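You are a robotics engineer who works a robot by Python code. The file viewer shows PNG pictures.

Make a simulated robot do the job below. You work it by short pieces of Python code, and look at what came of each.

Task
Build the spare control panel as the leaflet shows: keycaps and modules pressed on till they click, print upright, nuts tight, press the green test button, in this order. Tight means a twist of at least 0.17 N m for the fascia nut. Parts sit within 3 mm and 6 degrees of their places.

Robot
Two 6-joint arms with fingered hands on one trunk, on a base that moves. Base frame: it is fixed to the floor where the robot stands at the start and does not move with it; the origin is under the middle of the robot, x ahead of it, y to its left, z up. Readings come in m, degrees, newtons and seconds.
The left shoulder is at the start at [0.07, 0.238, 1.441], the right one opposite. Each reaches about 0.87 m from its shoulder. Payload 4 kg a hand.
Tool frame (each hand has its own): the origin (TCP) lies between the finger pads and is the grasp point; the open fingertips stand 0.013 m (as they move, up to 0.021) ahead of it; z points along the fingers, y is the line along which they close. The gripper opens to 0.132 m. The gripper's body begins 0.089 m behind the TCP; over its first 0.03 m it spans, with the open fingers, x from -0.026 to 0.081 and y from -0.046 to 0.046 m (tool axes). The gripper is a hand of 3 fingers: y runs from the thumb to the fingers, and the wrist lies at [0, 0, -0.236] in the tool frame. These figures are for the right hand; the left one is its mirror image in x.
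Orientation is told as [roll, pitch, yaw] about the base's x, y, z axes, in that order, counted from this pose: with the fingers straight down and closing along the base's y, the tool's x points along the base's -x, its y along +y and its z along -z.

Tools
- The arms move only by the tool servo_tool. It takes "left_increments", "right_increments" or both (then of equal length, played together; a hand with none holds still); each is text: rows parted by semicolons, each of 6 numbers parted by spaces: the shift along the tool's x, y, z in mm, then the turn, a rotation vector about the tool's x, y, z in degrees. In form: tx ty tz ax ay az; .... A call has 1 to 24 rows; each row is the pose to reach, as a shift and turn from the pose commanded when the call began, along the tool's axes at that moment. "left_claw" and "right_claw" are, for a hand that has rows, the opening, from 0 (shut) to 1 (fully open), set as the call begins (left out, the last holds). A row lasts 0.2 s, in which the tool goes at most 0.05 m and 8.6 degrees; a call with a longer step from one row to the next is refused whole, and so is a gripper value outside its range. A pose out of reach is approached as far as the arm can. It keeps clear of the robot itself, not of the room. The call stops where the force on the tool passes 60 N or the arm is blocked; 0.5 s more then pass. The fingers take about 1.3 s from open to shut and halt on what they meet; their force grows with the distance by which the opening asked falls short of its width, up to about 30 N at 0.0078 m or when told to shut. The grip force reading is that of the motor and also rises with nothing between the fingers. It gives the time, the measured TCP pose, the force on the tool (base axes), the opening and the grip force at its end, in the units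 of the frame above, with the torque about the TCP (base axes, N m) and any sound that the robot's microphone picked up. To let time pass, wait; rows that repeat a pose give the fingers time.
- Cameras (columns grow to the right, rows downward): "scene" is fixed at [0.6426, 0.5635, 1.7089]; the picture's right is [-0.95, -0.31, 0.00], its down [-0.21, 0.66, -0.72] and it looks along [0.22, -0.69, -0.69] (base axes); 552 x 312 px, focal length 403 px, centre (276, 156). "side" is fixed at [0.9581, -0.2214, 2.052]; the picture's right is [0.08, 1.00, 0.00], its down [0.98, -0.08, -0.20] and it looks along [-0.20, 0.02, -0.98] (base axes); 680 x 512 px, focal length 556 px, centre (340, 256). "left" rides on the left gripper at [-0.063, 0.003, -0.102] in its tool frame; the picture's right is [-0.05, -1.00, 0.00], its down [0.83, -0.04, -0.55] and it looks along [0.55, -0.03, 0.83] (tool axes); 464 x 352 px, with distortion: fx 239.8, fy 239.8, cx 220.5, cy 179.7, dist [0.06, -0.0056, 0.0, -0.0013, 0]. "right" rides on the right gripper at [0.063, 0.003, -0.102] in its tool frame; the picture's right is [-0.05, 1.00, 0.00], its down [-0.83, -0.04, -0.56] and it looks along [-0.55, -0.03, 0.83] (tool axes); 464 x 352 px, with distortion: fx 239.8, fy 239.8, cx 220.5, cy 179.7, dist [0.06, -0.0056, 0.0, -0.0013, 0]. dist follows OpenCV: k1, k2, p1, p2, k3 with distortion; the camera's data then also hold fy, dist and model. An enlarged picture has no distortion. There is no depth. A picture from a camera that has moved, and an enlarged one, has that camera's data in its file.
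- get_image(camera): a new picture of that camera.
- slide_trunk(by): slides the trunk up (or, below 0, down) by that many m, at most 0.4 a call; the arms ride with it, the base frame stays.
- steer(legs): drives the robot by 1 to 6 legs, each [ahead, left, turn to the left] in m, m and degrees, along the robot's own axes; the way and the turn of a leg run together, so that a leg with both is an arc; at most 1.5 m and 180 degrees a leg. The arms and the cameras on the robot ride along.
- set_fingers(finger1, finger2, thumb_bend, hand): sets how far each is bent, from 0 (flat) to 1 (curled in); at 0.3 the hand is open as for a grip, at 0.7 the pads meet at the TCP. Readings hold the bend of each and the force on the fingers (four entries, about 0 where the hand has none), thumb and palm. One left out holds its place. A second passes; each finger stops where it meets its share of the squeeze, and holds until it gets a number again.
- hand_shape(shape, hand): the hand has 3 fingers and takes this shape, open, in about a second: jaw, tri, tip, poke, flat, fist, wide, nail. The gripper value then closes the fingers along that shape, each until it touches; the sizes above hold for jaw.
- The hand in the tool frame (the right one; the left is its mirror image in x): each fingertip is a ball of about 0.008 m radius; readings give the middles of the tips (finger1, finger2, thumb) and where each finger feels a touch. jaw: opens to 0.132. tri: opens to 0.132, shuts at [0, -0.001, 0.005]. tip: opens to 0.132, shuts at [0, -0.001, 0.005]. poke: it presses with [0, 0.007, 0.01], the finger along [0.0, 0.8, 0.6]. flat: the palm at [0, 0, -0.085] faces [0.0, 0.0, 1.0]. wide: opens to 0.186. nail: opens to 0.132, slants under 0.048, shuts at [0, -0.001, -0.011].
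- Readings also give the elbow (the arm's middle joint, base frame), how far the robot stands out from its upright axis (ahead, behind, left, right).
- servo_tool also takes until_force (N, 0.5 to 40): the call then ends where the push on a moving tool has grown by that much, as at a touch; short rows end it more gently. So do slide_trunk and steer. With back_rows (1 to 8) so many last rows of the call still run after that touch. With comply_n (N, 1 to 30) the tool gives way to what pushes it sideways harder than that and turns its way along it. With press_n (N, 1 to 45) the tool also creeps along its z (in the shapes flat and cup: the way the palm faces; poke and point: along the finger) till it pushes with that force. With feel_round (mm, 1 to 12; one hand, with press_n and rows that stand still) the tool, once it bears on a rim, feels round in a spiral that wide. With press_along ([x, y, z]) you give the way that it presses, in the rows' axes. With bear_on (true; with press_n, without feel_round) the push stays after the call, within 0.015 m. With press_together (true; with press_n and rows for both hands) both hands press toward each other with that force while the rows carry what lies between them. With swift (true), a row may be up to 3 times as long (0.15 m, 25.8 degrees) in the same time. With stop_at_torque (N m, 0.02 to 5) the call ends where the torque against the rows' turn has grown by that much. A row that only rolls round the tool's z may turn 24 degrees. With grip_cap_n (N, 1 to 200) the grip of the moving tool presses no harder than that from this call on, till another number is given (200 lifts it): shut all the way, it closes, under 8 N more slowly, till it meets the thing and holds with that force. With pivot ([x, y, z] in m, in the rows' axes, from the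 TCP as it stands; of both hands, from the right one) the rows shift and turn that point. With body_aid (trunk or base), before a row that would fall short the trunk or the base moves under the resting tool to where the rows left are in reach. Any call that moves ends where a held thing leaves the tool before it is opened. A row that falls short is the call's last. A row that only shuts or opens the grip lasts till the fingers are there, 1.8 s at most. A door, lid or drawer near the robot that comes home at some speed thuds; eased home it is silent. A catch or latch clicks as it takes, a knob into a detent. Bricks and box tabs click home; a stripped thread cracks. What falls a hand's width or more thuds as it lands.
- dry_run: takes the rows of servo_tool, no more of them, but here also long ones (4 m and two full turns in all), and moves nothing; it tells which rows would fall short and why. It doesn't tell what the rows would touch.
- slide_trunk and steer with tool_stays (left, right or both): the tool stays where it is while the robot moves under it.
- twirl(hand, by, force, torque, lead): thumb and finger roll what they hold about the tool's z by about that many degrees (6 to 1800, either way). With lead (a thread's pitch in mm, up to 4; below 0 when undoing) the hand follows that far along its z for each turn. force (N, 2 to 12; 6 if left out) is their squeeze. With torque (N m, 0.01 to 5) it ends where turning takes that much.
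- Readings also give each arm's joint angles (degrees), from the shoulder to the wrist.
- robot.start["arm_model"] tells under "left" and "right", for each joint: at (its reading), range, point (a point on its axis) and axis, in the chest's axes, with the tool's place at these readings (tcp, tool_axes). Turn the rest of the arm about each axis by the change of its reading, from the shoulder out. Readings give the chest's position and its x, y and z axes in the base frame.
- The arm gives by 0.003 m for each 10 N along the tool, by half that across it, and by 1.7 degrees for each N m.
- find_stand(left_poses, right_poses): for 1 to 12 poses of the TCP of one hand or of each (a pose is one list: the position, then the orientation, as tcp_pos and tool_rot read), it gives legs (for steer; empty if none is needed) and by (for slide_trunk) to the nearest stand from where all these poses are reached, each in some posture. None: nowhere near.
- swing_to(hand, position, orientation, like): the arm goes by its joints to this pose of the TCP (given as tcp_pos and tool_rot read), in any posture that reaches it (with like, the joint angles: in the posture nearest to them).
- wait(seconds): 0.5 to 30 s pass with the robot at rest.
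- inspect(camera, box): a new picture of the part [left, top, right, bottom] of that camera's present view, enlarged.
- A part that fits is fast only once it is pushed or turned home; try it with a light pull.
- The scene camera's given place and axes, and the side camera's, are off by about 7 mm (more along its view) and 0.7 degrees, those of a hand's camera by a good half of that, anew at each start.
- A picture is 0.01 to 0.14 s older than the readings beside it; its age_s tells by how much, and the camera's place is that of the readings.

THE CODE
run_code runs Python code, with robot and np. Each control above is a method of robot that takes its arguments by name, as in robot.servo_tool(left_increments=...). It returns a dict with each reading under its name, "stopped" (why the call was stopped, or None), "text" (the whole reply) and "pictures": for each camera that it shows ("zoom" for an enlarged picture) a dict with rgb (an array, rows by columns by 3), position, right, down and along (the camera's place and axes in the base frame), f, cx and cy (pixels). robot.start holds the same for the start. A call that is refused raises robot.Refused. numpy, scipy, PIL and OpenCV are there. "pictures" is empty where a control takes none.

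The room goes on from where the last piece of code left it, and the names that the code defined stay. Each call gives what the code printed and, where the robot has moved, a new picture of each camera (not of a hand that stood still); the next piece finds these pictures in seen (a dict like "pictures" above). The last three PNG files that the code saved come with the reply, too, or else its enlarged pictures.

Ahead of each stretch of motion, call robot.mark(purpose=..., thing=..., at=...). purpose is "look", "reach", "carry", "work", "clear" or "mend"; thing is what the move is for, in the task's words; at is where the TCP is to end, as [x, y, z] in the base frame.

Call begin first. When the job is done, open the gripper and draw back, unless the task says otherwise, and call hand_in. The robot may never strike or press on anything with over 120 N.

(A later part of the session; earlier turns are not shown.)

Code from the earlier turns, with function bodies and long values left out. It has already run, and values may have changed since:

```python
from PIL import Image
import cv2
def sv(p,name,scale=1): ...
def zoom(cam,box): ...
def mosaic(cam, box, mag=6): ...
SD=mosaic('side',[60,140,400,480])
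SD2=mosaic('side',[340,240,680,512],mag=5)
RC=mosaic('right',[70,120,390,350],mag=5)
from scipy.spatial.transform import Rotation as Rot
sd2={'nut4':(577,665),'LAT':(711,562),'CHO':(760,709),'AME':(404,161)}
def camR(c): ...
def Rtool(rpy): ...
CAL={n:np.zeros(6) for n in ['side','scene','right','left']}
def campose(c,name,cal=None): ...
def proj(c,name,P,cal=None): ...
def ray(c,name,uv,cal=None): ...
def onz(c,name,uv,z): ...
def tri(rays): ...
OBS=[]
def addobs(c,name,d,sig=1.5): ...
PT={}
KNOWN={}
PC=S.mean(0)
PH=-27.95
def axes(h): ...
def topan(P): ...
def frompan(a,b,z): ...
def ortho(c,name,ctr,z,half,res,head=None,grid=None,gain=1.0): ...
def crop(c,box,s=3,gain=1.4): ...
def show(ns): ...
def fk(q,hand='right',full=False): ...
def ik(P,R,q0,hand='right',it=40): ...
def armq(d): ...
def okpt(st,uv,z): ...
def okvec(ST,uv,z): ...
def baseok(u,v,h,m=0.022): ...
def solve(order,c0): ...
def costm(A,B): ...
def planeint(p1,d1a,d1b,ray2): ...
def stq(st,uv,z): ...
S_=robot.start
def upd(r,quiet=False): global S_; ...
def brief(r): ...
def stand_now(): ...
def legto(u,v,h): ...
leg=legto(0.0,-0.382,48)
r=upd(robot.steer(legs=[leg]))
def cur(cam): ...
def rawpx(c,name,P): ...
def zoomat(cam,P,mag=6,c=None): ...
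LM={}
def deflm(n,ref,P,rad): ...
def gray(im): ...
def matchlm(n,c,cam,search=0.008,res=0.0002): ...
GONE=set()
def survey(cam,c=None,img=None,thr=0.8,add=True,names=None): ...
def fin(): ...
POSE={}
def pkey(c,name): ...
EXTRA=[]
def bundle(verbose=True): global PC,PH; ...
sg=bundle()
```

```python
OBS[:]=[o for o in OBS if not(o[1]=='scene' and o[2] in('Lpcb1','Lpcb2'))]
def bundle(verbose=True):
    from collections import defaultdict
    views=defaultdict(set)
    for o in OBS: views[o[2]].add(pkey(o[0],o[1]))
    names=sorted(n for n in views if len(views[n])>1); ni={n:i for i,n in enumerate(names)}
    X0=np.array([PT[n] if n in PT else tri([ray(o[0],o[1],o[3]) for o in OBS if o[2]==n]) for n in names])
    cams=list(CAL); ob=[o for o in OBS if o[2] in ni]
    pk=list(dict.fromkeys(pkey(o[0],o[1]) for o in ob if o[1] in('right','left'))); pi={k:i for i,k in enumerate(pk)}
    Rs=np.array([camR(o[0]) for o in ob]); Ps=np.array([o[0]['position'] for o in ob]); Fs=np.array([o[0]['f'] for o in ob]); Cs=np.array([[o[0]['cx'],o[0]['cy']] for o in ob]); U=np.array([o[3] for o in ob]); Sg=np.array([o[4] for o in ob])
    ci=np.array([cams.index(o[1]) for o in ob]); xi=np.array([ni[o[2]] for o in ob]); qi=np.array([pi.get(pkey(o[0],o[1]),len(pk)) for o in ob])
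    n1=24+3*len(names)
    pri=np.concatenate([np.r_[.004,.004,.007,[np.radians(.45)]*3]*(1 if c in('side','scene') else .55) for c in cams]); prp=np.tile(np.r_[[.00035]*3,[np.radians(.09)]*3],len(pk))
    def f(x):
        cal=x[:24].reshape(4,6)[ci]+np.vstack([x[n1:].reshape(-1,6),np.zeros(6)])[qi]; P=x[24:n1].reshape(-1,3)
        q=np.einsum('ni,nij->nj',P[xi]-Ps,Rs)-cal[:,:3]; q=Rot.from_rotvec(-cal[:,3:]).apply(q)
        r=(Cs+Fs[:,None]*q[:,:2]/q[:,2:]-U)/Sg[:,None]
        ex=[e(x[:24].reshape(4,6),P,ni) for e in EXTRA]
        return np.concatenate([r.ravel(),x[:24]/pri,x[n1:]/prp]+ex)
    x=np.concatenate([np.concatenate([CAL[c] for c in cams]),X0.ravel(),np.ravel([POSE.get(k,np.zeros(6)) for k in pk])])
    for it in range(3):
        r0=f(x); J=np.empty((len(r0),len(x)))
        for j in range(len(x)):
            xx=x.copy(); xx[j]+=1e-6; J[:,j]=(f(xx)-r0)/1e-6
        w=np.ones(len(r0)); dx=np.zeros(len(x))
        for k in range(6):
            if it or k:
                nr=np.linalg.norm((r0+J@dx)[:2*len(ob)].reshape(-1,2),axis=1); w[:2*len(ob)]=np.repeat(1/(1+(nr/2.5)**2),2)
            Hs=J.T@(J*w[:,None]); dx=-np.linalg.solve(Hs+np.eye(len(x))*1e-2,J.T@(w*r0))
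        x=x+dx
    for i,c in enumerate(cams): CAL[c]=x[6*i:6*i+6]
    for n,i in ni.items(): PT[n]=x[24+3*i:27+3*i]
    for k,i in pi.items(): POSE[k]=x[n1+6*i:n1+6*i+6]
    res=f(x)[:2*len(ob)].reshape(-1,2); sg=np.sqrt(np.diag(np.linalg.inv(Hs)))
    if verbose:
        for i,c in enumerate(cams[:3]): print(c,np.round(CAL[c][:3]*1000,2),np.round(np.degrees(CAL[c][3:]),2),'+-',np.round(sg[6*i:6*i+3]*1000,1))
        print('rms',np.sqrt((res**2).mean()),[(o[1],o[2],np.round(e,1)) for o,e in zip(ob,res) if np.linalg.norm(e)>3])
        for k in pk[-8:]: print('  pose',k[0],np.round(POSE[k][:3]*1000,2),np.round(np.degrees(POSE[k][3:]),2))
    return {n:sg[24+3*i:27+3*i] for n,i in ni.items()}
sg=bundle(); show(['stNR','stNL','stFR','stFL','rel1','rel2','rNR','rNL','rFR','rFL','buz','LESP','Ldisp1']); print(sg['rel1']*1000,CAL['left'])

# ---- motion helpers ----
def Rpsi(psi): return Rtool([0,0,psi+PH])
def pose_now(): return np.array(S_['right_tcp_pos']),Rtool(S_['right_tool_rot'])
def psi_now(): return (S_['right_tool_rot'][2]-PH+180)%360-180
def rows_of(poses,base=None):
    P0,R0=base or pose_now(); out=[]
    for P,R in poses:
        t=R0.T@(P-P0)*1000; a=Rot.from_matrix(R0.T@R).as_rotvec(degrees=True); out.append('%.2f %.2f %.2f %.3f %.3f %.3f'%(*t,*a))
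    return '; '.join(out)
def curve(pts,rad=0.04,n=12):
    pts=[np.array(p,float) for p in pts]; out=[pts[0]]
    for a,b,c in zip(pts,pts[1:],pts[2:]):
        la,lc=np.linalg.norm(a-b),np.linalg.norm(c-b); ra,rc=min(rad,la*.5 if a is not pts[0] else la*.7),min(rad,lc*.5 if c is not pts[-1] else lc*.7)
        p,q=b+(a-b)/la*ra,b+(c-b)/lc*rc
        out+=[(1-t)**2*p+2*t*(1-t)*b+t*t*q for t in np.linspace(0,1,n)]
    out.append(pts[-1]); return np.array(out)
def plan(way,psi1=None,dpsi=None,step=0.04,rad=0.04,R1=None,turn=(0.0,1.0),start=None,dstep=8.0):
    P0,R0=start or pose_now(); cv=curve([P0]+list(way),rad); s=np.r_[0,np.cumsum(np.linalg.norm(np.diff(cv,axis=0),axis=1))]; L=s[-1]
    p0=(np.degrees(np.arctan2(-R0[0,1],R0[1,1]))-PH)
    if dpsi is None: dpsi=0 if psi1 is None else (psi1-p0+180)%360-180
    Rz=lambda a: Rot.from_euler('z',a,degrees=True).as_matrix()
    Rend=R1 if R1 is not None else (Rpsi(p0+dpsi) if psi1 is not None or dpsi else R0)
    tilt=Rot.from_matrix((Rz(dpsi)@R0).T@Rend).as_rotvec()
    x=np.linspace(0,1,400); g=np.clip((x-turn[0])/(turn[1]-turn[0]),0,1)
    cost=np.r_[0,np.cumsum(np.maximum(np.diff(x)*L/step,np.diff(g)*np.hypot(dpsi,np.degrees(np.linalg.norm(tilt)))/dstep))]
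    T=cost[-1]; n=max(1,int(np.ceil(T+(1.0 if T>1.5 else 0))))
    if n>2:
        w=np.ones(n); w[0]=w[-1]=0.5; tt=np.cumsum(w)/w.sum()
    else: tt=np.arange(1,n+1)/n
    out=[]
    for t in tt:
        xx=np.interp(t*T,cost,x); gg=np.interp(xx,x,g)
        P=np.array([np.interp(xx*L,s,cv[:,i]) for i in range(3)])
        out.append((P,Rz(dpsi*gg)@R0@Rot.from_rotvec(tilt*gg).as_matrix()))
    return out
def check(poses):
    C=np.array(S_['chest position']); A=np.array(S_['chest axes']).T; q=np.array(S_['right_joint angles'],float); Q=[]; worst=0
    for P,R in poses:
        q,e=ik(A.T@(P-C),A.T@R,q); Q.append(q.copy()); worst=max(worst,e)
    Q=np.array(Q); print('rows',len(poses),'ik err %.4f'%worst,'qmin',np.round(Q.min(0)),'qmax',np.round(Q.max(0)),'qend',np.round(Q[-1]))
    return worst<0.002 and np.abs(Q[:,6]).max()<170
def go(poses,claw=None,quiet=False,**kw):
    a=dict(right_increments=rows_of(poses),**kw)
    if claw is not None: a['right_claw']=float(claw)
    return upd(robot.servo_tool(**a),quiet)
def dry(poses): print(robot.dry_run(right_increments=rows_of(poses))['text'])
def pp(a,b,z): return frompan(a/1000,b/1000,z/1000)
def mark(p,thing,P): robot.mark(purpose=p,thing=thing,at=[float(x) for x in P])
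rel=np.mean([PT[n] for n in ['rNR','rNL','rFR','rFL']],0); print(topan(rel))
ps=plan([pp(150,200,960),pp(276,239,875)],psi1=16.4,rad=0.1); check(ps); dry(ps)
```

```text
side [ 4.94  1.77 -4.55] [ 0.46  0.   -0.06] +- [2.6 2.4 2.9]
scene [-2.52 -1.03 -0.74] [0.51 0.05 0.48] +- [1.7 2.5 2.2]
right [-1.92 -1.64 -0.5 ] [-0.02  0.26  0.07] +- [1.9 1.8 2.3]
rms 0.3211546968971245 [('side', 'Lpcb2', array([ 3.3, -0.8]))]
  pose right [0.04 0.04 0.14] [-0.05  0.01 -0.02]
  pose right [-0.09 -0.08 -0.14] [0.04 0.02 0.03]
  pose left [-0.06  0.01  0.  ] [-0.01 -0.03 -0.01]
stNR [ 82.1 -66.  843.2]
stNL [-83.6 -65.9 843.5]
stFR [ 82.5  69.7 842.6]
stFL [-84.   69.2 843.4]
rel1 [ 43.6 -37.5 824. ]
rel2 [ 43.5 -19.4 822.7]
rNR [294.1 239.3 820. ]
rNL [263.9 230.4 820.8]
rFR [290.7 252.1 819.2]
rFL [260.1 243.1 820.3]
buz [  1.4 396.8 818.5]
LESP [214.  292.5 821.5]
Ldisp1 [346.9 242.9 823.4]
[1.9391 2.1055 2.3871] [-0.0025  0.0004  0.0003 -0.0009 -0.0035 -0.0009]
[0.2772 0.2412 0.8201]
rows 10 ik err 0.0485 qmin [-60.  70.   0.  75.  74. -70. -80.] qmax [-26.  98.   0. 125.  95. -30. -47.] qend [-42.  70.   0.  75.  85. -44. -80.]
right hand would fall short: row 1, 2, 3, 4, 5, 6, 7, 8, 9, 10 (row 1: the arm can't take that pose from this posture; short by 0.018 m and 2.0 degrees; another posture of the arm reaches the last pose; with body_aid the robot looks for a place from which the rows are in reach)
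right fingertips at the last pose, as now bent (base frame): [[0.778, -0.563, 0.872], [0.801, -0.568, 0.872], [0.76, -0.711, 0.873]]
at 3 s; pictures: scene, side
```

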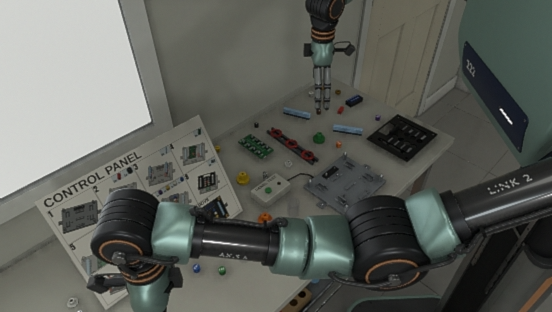

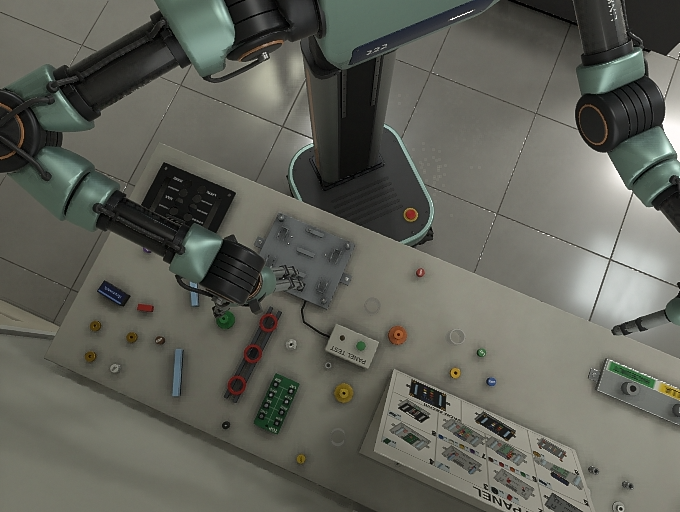

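```python
ps=plan([pp(40,215,950),pp(200,250,895),pp(277,241,872)],psi1=16.4,rad=0.12); ok=check(ps); 
t=robot.dry_run(right_increments=rows_of(ps))['text']; print(t)
if ok and 'short' not in t:
    mark('reach','red module',ps[-1][0])
    r=upd(robot.hand_shape(shape='tip',hand='right')); print(r['right_fingertips'],r['right_bend'])
    r=go(ps,claw=0.36); print(r['right_fingertips'],r['right_bend'])
```

```text
rows 11 ik err 0.0002 qmin [-41.  59.   0.  73.  56. -86. -81.] qmax [-17.  74.   0. 124.  84. -45. -55.] qend [-41.  69.   0.  73.  84. -45. -81.]
every row is in reach
right fingertips at the last pose, as now bent (base frame): [[0.779, -0.565, 0.869], [0.803, -0.57, 0.869], [0.761, -0.713, 0.87]]
t 3.9 stop None | pan [   6.2  135.9 1081.7] rpy [0.1, 0.1] psi 47.6 F [-0.1, 0.0, 0.4] T [0.0, -0.02, -0.01] w 0.132 gf 0.0 q [-23.7, 89.2, 0.0, 128.1, 74.3, -72.0, -49.6] H 1.4398
[[0.0124, 0.0738, 0.0049], [-0.0118, 0.0733, 0.0052], [0.0003, -0.0749, 0.0039]] [0.3, 0.3, 0.3]
t 7.2 stop None | pan [279.8 240.  872.8] rpy [0.0, 0.2] psi 16.2 F [-0.1, 0.5, -0.1] T [0.0, 0.0, 0.01] w 0.0464 gf 0.0 q [-42.3, 70.0, 0.0, 74.0, 85.3, -44.2, -80.5] H 1.4411
   extra {"right joints allow a turn about the tool's z of": [250.0, -90.0]}
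[[0.012, 0.0311, 0.0045], [-0.0117, 0.0314, 0.0049], [-0.0001, -0.0331, 0.0035]] [0.56, 0.56, 0.56]
at 7 s; pictures: scene, right, side
```

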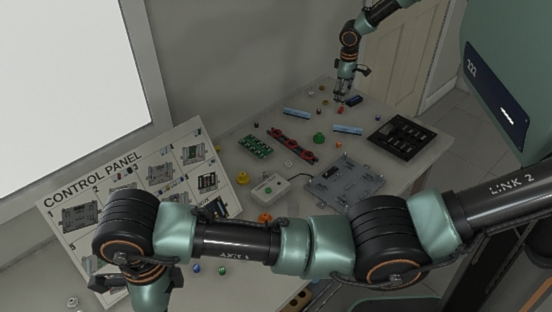

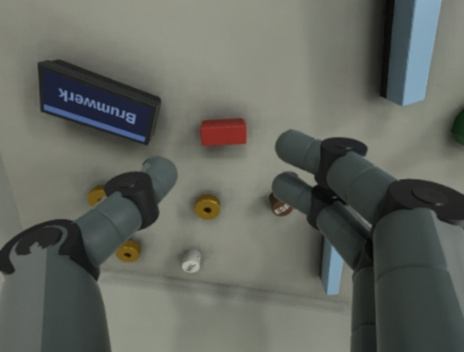

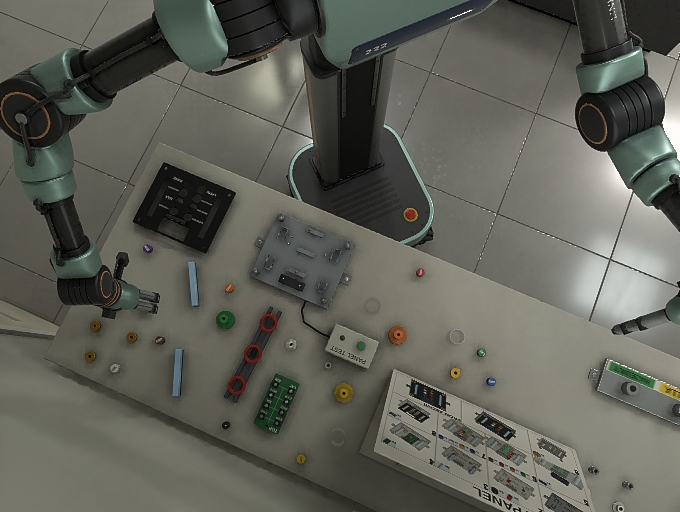

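```python
def caminTool(c,r):
    R=Rtool(r['right_tool_rot']); return R.T@(np.array(c['position'])-r['right_tcp_pos'])*1000, Rot.from_matrix(R.T@camR(c)).as_rotvec(degrees=True)
print(caminTool(robot.start['pictures']['right'],robot.start))
g=robot.get_image(camera='right'); print(g['text'][:300], g.keys())
print(caminTool(g['pictures']['right'],S_), caminTool(S_['pictures']['right'],S_) if S_['pictures'] else None)
def fkpos(r):
    P,R=fk(r['right_joint angles']); A=np.array(r['chest axes']).T; return A@P+r['chest position']
for r in [robot.start,S_]: print(fkpos(r)-r['right_tcp_pos'],r['robot x, y, heading'],r['chest position'])
survey('right')
Z=zoomat('right',rel,mag=2.2); sv(crop(Z,(0,0,464,352),3,1.2),'a.png'); Z=crop(Z,(0,0,464,352),3,1.2)
```

```text
(array([  63.1721,    4.0886, -102.3829]), array([-25.9099, -27.2984,  90.1113]))
taken dict_keys(['stopped', 'text', 'taken', 'pictures'])
(array([  61.6569,    5.074 , -101.3854]), array([-25.8587, -27.2734,  89.9193])) None
[-0.0039  0.0006  0.0015] [0.0011, 0.0014, -0.1] [0.0038, -0.0016, 1.4396]
[-0.0022  0.0007  0.0032] [0.3559, -0.1016, 19.6] [0.363, -0.1021, 1.4411]
right LESP 0.93 (-0.2,0.6); LMIL 0.96 (-0.9,0.4); Ldisp1 0.98 (-1.4,1.2); Ldisp2 0.98 (-1.4,1.2)
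at 7 s; pictures: z.png, a.png
```

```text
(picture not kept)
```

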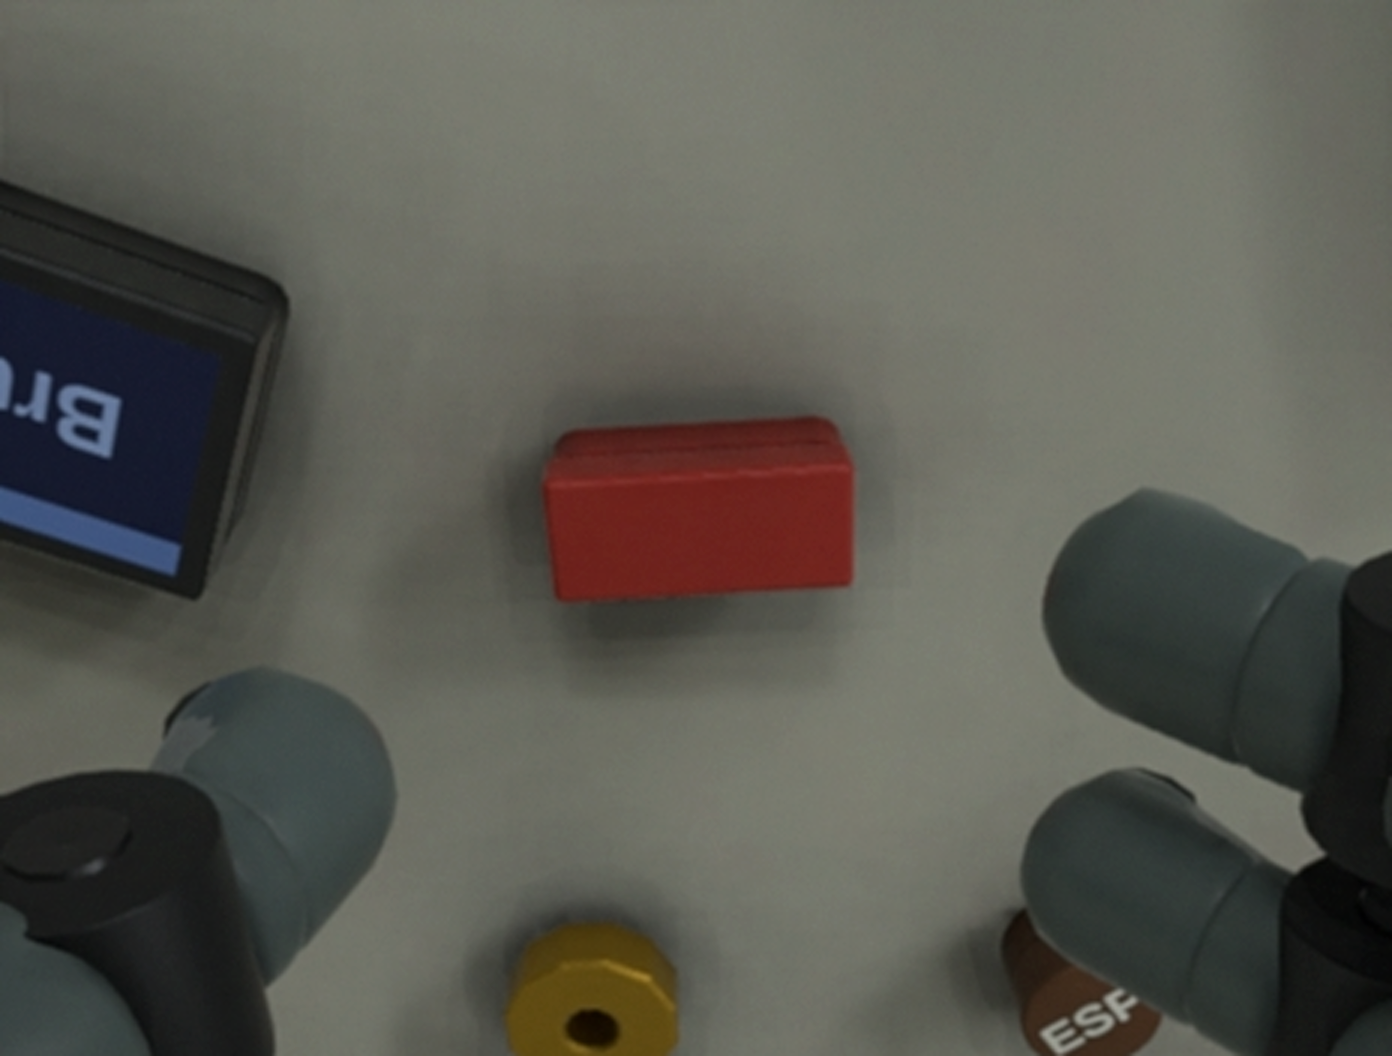

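```python
TCP_=np.array([0.063,0.003,-0.102]); TCR=Rot.from_rotvec([-25.88,-27.29,90.02],degrees=True).as_matrix(); print(TCR.T)
def toolcam(c):
    d=dict(c); d.update(position=TCP_,right=TCR[:,0],down=TCR[:,1],along=TCR[:,2]); return d
def ballpts(c,name,X,r,n=90):
    p,R=campose(c,name); d=X-p; D=np.linalg.norm(d); d/=D; a=np.cross(d,[0,1,0.3]); a/=np.linalg.norm(a); b=np.cross(d,a); t=np.linspace(0,2*np.pi,n)
    rr=r*np.sqrt(1-(r/D)**2); return proj(c,name,X-d*r*r/D+rr*(np.cos(t)[:,None]*a+np.sin(t)[:,None]*b))
def poly(im,uv,col=(255,255,0),closed=True,th=1):
    cv2.polylines(im,[np.round((np.array(uv)-.5)*16).astype(np.int32)],closed,col,th,cv2.LINE_AA,4)
M=mosaic('right',[110,100,350,230]); M=crop(M,(0,0,1440,780),1,1.5); im=M['rgb'].copy()
for t in S_['right_fingertips']: poly(im,ballpts(toolcam(M),'right',np.array(t),0.008))
sv(im,'a.png')
M2=mosaic('side',[100,270,190,330]); M2=crop(M2,(0,0,540,360),3,1.5); im=M2['rgb'].copy(); P,R=pose_now()
for t in S_['right_fingertips']: poly(im,ballpts(M2,'side',P+R@np.array(t),0.008))
sv(im,'b.png')
```

```text
[[-0.052   0.9986  0.0003]
 [-0.8307 -0.043  -0.555 ]
 [-0.5543 -0.0291  0.8318]]
at 7 s; pictures: a.png, b.png
```

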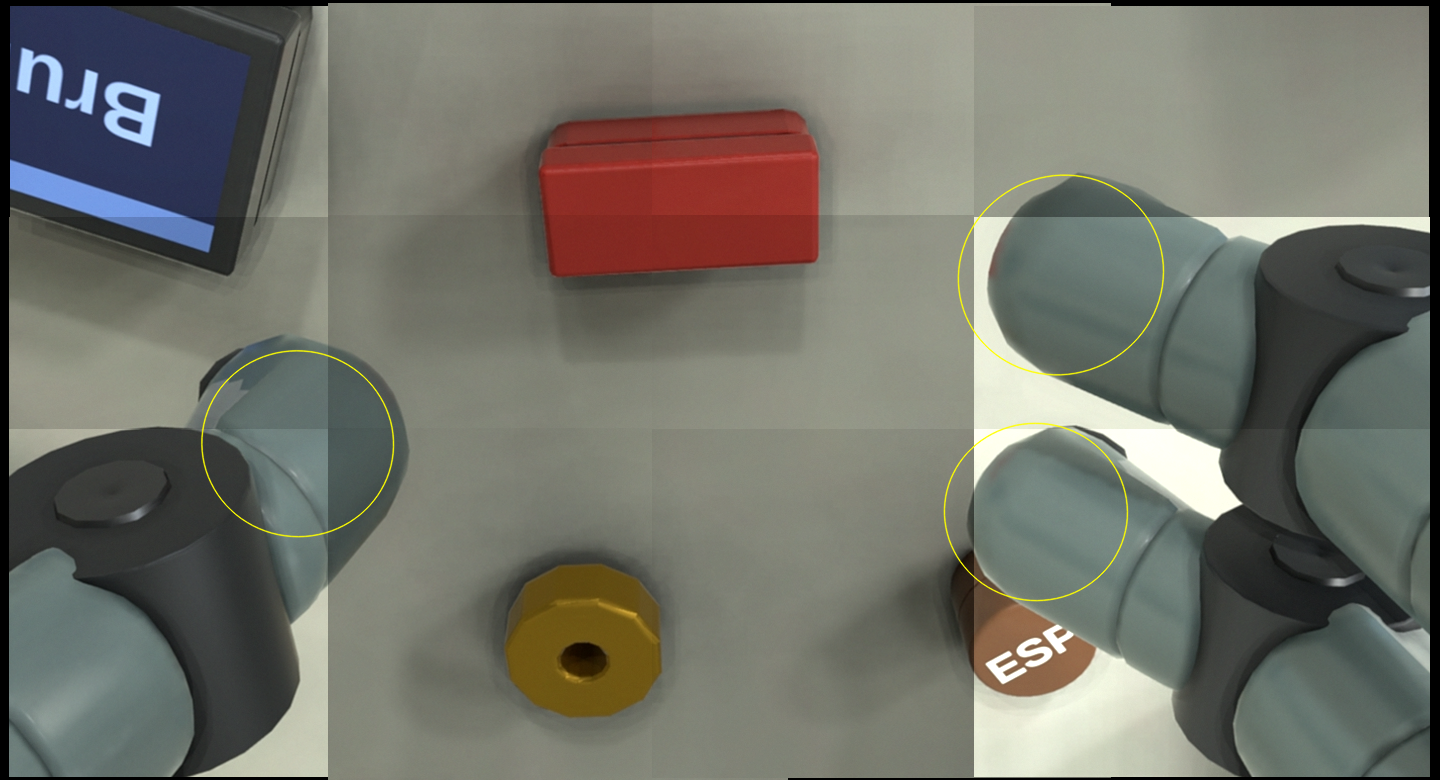

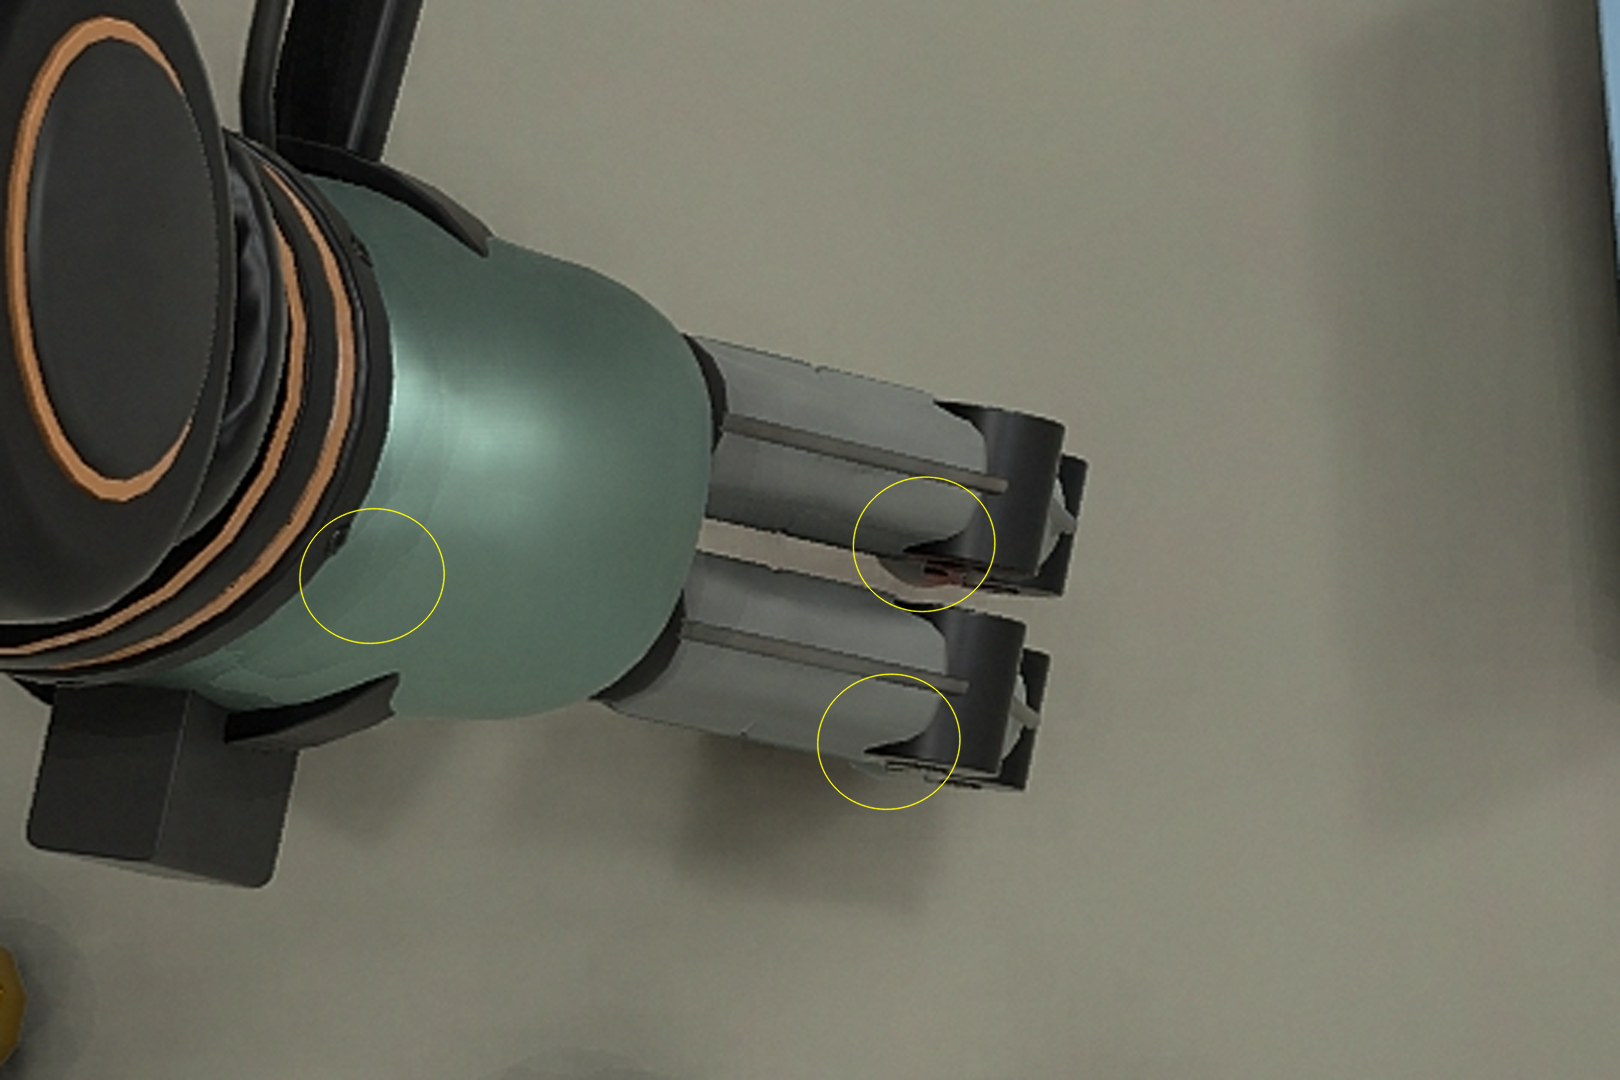

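```python
import inspect as _i
addobs(M,'right',{'rNR':(540,168),'rFR':(551,277),'rFL':(819,262),'rNL':(819,152),'nut2':(583,660)},sig=2)
src=None
POSESIG=0.0008
_old=bundle
def bundle(verbose=True):
    from collections import defaultdict
    views=defaultdict(set)
    for o in OBS: views[o[2]].add(pkey(o[0],o[1]))
    names=sorted(n for n in views if len(views[n])>1); ni={n:i for i,n in enumerate(names)}
    X0=np.array([PT[n] if n in PT else tri([ray(o[0],o[1],o[3]) for o in OBS if o[2]==n]) for n in names])
    cams=list(CAL); ob=[o for o in OBS if o[2] in ni]
    pk=list(dict.fromkeys(pkey(o[0],o[1]) for o in ob if o[1] in('right','left'))); pi={k:i for i,k in enumerate(pk)}
    Rs=np.array([camR(o[0]) for o in ob]); Ps=np.array([o[0]['position'] for o in ob]); Fs=np.array([o[0]['f'] for o in ob]); Cs=np.array([[o[0]['cx'],o[0]['cy']] for o in ob]); U=np.array([o[3] for o in ob]); Sg=np.array([o[4] for o in ob])
    ci=np.array([cams.index(o[1]) for o in ob]); xi=np.array([ni[o[2]] for o in ob]); qi=np.array([pi.get(pkey(o[0],o[1]),len(pk)) for o in ob])
    n1=24+3*len(names)
    pri=np.concatenate([np.r_[.004,.004,.007,[np.radians(.45)]*3]*(1 if c in('side','scene') else .55) for c in cams]); prp=np.tile(np.r_[[POSESIG]*3,[np.radians(.09)]*3],len(pk))
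    def f(x):
        cal=x[:24].reshape(4,6)[ci]+np.vstack([x[n1:].reshape(-1,6),np.zeros(6)])[qi]; P=x[24:n1].reshape(-1,3)
        q=np.einsum('ni,nij->nj',P[xi]-Ps,Rs)-cal[:,:3]; q=Rot.from_rotvec(-cal[:,3:]).apply(q)
        r=(Cs+Fs[:,None]*q[:,:2]/q[:,2:]-U)/Sg[:,None]
        ex=[e(x[:24].reshape(4,6),P,ni) for e in EXTRA]
        return np.concatenate([r.ravel(),x[:24]/pri,x[n1:]/prp]+ex)
    x=np.concatenate([np.concatenate([CAL[c] for c in cams]),X0.ravel(),np.ravel([POSE.get(k,np.zeros(6)) for k in pk])])
    for it in range(3):
        r0=f(x); J=np.empty((len(r0),len(x)))
        for j in range(len(x)):
            xx=x.copy(); xx[j]+=1e-6; J[:,j]=(f(xx)-r0)/1e-6
        w=np.ones(len(r0)); dx=np.zeros(len(x))
        for k in range(6):
            if it or k:
                nr=np.linalg.norm((r0+J@dx)[:2*len(ob)].reshape(-1,2),axis=1); w[:2*len(ob)]=np.repeat(1/(1+(nr/2.5)**2),2)
            Hs=J.T@(J*w[:,None]); dx=-np.linalg.solve(Hs+np.eye(len(x))*1e-2,J.T@(w*r0))
        x=x+dx
    for i,c in enumerate(cams): CAL[c]=x[6*i:6*i+6]
    for n,i in ni.items(): PT[n]=x[24+3*i:27+3*i]
    for k,i in pi.items(): POSE[k]=x[n1+6*i:n1+6*i+6]
    res=f(x)[:2*len(ob)].reshape(-1,2); sg=np.sqrt(np.diag(np.linalg.inv(Hs)))
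    if verbose:
        for i,c in enumerate(cams[:3]): print(c,np.round(CAL[c][:3]*1000,2),np.round(np.degrees(CAL[c][3:]),2),'+-',np.round(sg[6*i:6*i+3]*1000,1))
        print('rms',np.sqrt((res**2).mean()),[(o[1],o[2],np.round(e,1)) for o,e in zip(ob,res) if np.linalg.norm(e)>3])
        for k in pk[-6:]: print('  pose',k[0],np.round(POSE[k][:3]*1000,2),np.round(np.degrees(POSE[k][3:]),2))
def campose(c,name,cal=None):
    d=(cal or CAL)[name]+(POSE.get(pkey(c,name),0) if name in('right','left') else 0); R=camR(c)
    return np.array(c['position'])+R@d[:3], R@Rot.from_rotvec(d[3:]).as_matrix()
TOOLOBS=[]  # (camera in tool frame, point in tool frame, pixel, sigma px)
tc=toolcam({k:v for k,v in M.items() if k!='rgb'}); tips=np.array(S_['right_fingertips'])
for t,off in zip(tips,[(26,0),(21,0),(9,-7)]): TOOLOBS.append((tc,t,proj(tc,'right',t)+off,np.array([10,10.])))
def ex_tool(cal,P,ni):
    out=[]; R=TCR@Rot.from_rotvec(cal[2][3:]).as_matrix(); p=TCP_+TCR@cal[2][:3]
    for c,X,uv,s in TOOLOBS:
        q=(X-p)@R; out+=list((np.array([c['cx'],c['cy']])+c['f']*q[:2]/q[2]-uv)/s)
    return np.array(out)
EXTRA[:]=[ex_tool]
bundle(); show(['rNR','rNL','rFR','rFL','stNR','stNL','rel1','rel2'])
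def toolpose(c):
    # true tool pose in the world model, from the localised hand camera
    p,R=campose(c,'right'); pt,Rt=campose(toolcam(c),'right'); Rw=R@Rt.T; return p-Rw@pt,Rw
Pt,Rt=toolpose(M); print('tool',topan(Pt)*1000,'reading',topan(pose_now()[0])*1000)
cs=np.array([PT[n] for n in ['rNR','rNL','rFR','rFL']]); ct=(cs-Pt)@Rt*1000; print(ct,ct.mean(0))
```

```text
side [ 4.09  1.56 -4.49] [ 0.37  0.01 -0.12] +- [2.2 2.3 2. ]
scene [-2.07 -1.04  0.03] [ 0.5  -0.04  0.48] +- [1.9 2.2 2. ]
right [-3.49 -1.63  0.94] [-0.08  0.33  0.04] +- [0.5 0.5 1.4]
rms 0.3210998950901803 [('side', 'Lpcb2', array([ 3.2, -0.7]))]
  pose right [0.   0.06 0.61] [-0.04  0.   -0.03]
  pose right [-0.35 -0.18 -0.2 ] [0.01 0.04 0.04]
  pose left [-0.26 -0.04  0.02] [-0.   -0.02 -0.01]
  pose right [-0.07 -0.07 -0.49] [0.01 0.01 0.  ]
rNR [294.5 241.7 817.9]
rNL [264.4 232.5 818.4]
rFR [290.7 254.6 818. ]
rFL [260.5 245.4 818.3]
stNR [ 82.4 -64.1 841.6]
stNL [-83.4 -64.2 842.1]
rel1 [ 43.9 -35.6 822.4]
rel2 [ 43.7 -17.4 821.2]
tool [277.5226 240.3923 872.5217] reading [279.8    240.0483 872.8   ]
[[  3.3053 -16.6339  54.5986]
 [  3.6989  14.83    54.1657]
 [-10.1372 -16.6171  54.4391]
 [ -9.8052  14.9905  54.1807]] [-3.2346 -0.8576 54.346 ]
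at 7 s; pictures: none, as the robot has not moved
```

```python
def trows(rows): return '; '.join(' '.join('%.3f'%x for x in (list(r)+[0]*6)[:6]) for r in rows)
def gt(rows,claw=None,quiet=False,**kw):
    a=dict(right_increments=trows(rows),**kw)
    if claw is not None: a['right_claw']=float(claw)
    return upd(robot.servo_tool(**a),quiet)
mark('reach','red module',pp(278,243,820))
dx,dy,dz=-3.2,-1.7,0
rows=[(dx*.6,dy*.6,12,0,0,-0.4),(dx,dy,30,0,0,-0.65),(dx,dy,44,0,0,-0.65),(dx,dy,50,0,0,-0.65)]
r=gt(rows,claw=0.31); print(r['right_fingertips'])
c=cur('right'); M=mosaic('right',[110,110,350,240]); M=crop(M,(0,0,1440,780),1,1.4); sv(M,'a.png')
```

```text
t 8.4 stop None | pan [279.8 243.9 823.3] rpy [0.1, 0.2] psi 16.9 F [-0.1, -1.6, 1.0] T [0.0, 0.0, 0.0] w 0.0401 gf 0.1 q [-25.5, 55.8, 0.0, 60.9, 72.7, -51.6, -90.2] H 1.4411
   extra {"right joints allow a turn about the tool's z of": [260.0, -80.0]}
[[0.0113, 0.0286, 0.0045], [-0.0122, 0.0282, 0.0055], [0.0002, -0.0285, 0.0042]]
at 8 s; pictures: scene, right, side, a.png
```

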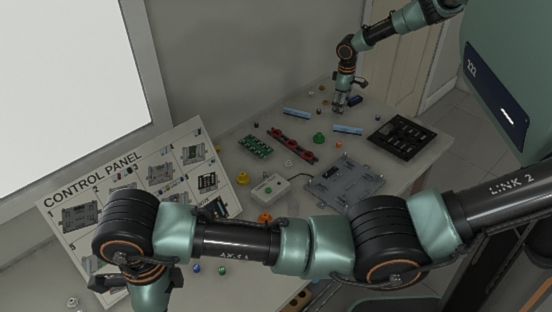

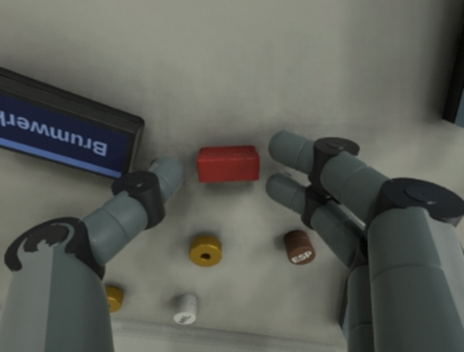

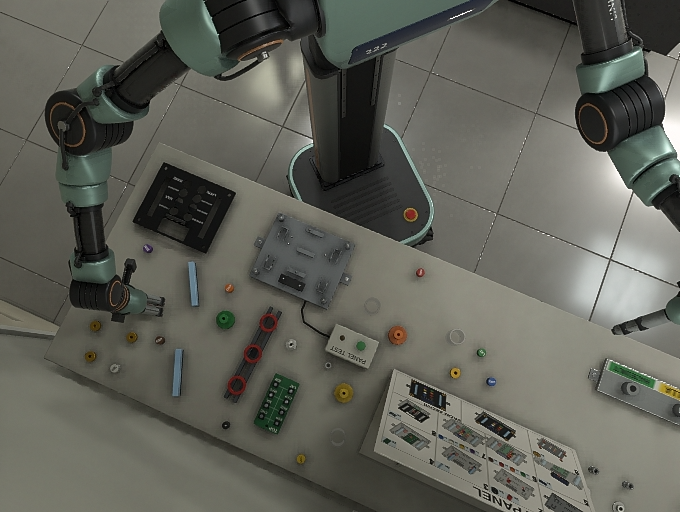

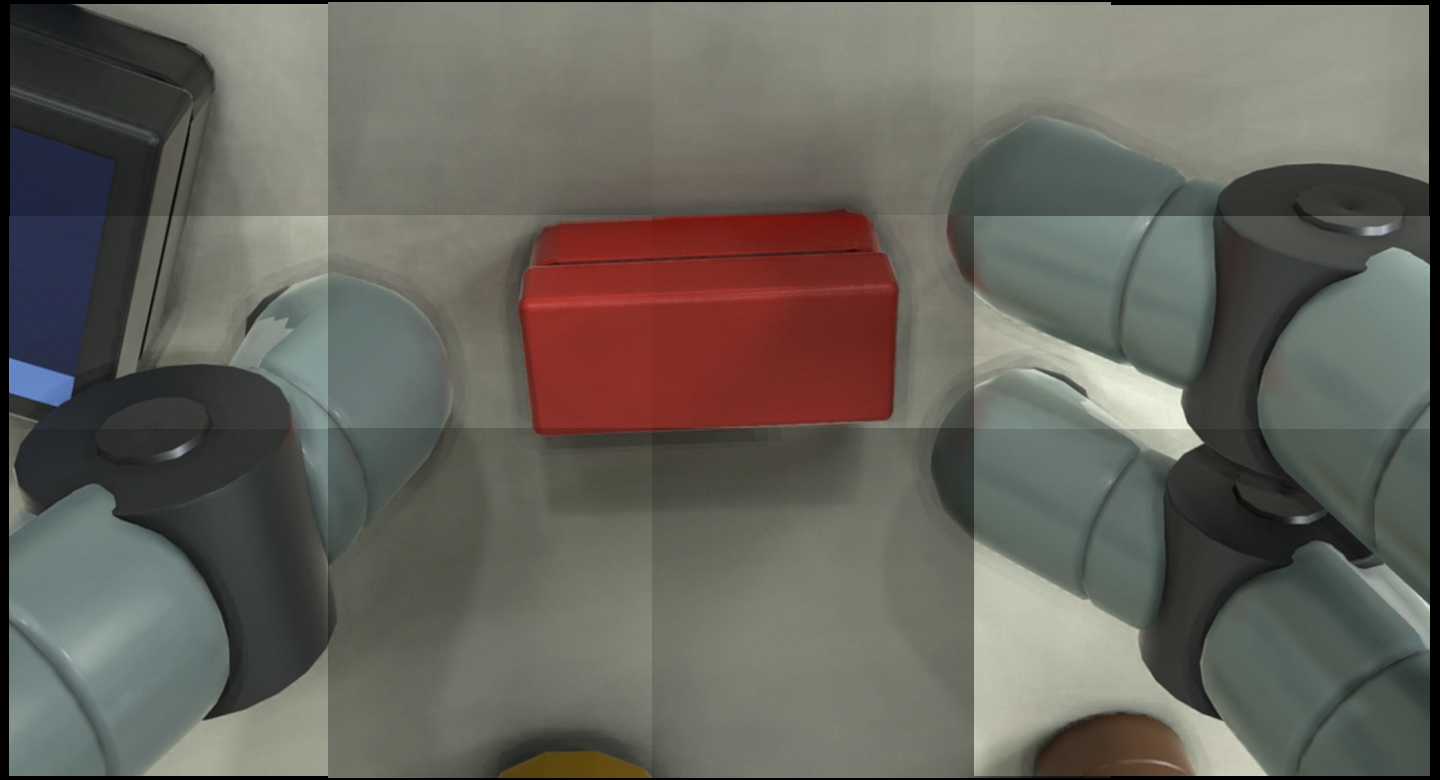

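```python
addobs(M,'right',{'rNR':(520,306),'rFR':(534,436),'rFL':(893,419),'rNL':(898,286)},sig=2.5)
survey('right'); bundle()
Pt,Rt=toolpose(M); print('tool',topan(Pt)*1000,'reading',topan(pose_now()[0])*1000)
cs=np.array([PT[n] for n in ['rNR','rNL','rFR','rFL']]); ct=(cs-Pt)@Rt*1000; print(ct,ct.mean(0))
rows=[(0,0,z) for z in [1.5,3,4,5,6,7,8,9]]
r=gt(rows,until_force=2.0); print(r['text'])
```

```text
right LESP 0.96 (-0.4,-0.3); LMIL 0.95 (-0.4,-0.1); Ldisp1 0.98 (-0.3,-0.3); Ldisp2 0.93 (-0.3,-0.3)
side [ 4.01  1.64 -4.21] [ 0.37  0.01 -0.13] +- [2.2 2.3 1.9]
scene [-1.96 -1.12  0.22] [ 0.49 -0.04  0.48] +- [1.8 2.1 2. ]
right [-3.49 -1.61  1.03] [-0.08  0.33  0.05] +- [0.5 0.5 1.4]
rms 0.3221038261264048 [('side', 'Lpcb2', array([ 3.2, -0.7]))]
  pose right [0.04 0.09 0.61] [-0.04  0.01 -0.03]
  pose right [-0.29 -0.21 -0.22] [0.01 0.04 0.03]
  pose left [-0.26 -0.04  0.02] [-0.   -0.02 -0.01]
  pose right [ 0.07 -0.16 -0.58] [0.01 0.02 0.  ]
  pose right [-0.2   0.12  0.13] [ 0.01 -0.02  0.01]
tool [278.4904 243.1383 822.6432] reading [279.7965 243.8954 823.3   ]
[[  6.0522 -14.651    4.284 ]
 [  6.1145  16.6922   4.3776]
 [ -7.3846 -14.8294   4.5228]
 [ -7.3471  16.782    4.525 ]] [-0.6413  0.9984  4.4273]
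t 10.2 stop None | pan [278.7 243.1 815.5] rpy [0.1, 0.2] psi 16.9 F [-0.2, -0.5, 0.4] T [0.03, -0.01, 0.03] w 0.0401 gf 0.1 q [-23.3, 54.0, 0.0, 58.8, 71.1, -51.9, -91.4] H 1.4411
   extra {"right joints allow a turn about the tool's z of": [260.0, -80.0]}
t: 10.2
left_tcp_pos: [0.8987, 0.343, 1.0825]
left_tool_rot: [0.0, 0.2, 19.7]
left_ft_force: [0.1, -0.2, 0.5]
left_wrist_torque: [0.04, 0.0, -0.01]
left_grip_width: 0.1318
left_finger_force: 0.0
left_shape: jaw
left_bend: [0.3, 0.3, 0.3]
left_finger forces: [0.0, 0.1, 0.1, 0.0, 0.0, 0.1]
left_fingertips: [[-0.0114, 0.0749, 0.0047], [0.0125, 0.0747, 0.0046], [0.0001, -0.0748, 0.004]]
left_joint angles: [52.3, 0.0, 0.0, 52.7, 0.0, -105.0, 90.0]
left_elbow: [0.6026, 0.2373, 1.2665]
right_tcp_pos: [0.7809, -0.6416, 0.8155]
right_tool_rot: [0.1, 0.2, -11.1]
right_ft_force: [-0.2, -0.5, 0.4]
right_wrist_torque: [0.03, -0.01, 0.03]
right_grip_width: 0.0401
right_finger_force: 0.1
right_shape: tip
right_bend: [0.58, 0.58, 0.58]
right_finger forces: [0.0, 0.1, 0.1, 0.0, 0.0, 0.0]
right_fingertips: [[0.0113, 0.0286, 0.0045], [-0.0122, 0.0282, 0.0055], [0.0002, -0.0285, 0.0042]]
right_joint angles: [-23.3, 54.0, 0.0, 58.8, 71.1, -51.9, -91.4]
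right_elbow: [0.5484, -0.5627, 1.2579]
right joints allow a turn about the tool's z of: [260.0, -80.0]
trunk travel left (down, up): [-0.886, 0.054]
robot x, y, heading: [0.3559, -0.1016, 19.6]
stands out: [0.744, 0.265, 0.32, 0.715]
chest position: [0.3631, -0.1019, 1.4411]
chest axes: [[0.9412, 0.3378, -0.0023], [-0.3378, 0.9412, 0.0013], [0.0026, -0.0004, 1.0]]
at 10 s; pictures: scene, right, side, z.png
```

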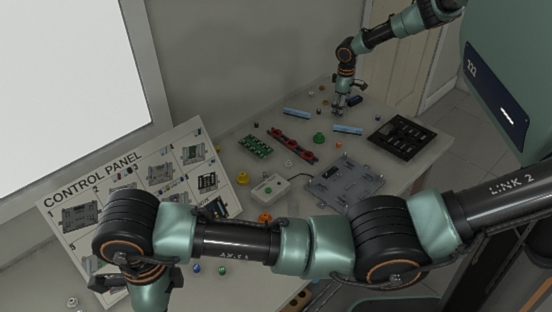

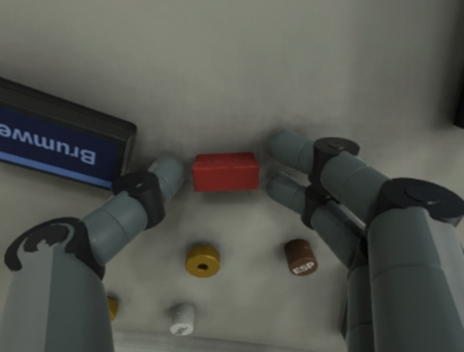

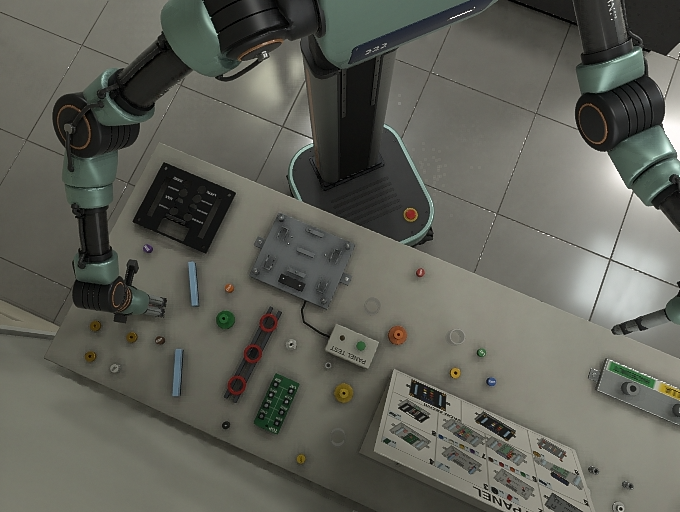

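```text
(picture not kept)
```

```python
M=mosaic('right',[110,110,350,240]); M=crop(M,(0,0,1440,780),1,1.4); sv(M,'a.png')
survey('right')
Z=zoomat('scene',rel); Z=crop(Z,(130,40,430,280),5,1.5); im=Z['rgb'].copy(); P,R=pose_now()
for t in S_['right_fingertips']: poly(im,ballpts(Z,'scene',P+R@np.array(t),0.008))
sv(im,'b.png')
```

```text
right LESP 0.96 (0.2,0.7); LMIL 0.95 (0.2,1.3); Ldisp1 0.98 (0.3,0.7)
at 10 s; pictures: a.png, z.png, b.png
```

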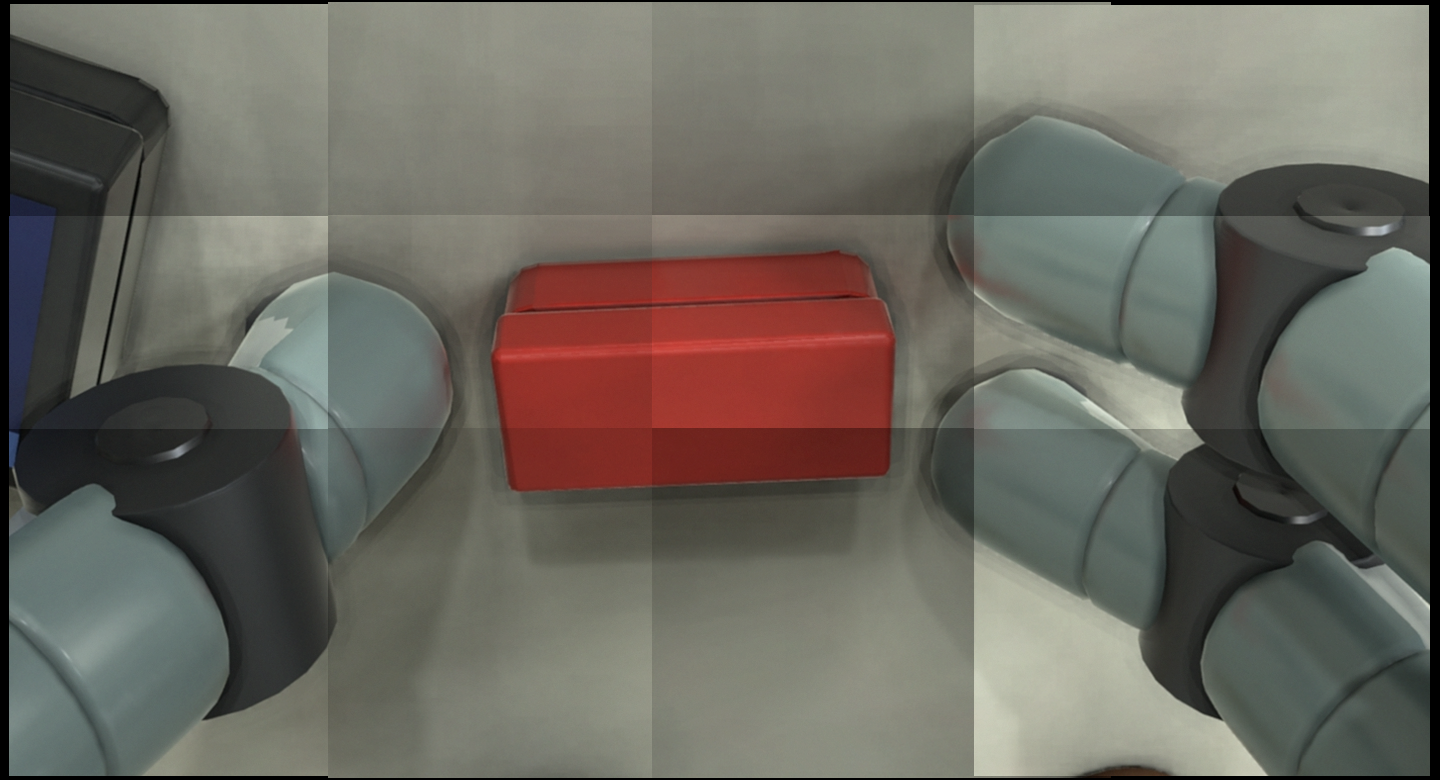

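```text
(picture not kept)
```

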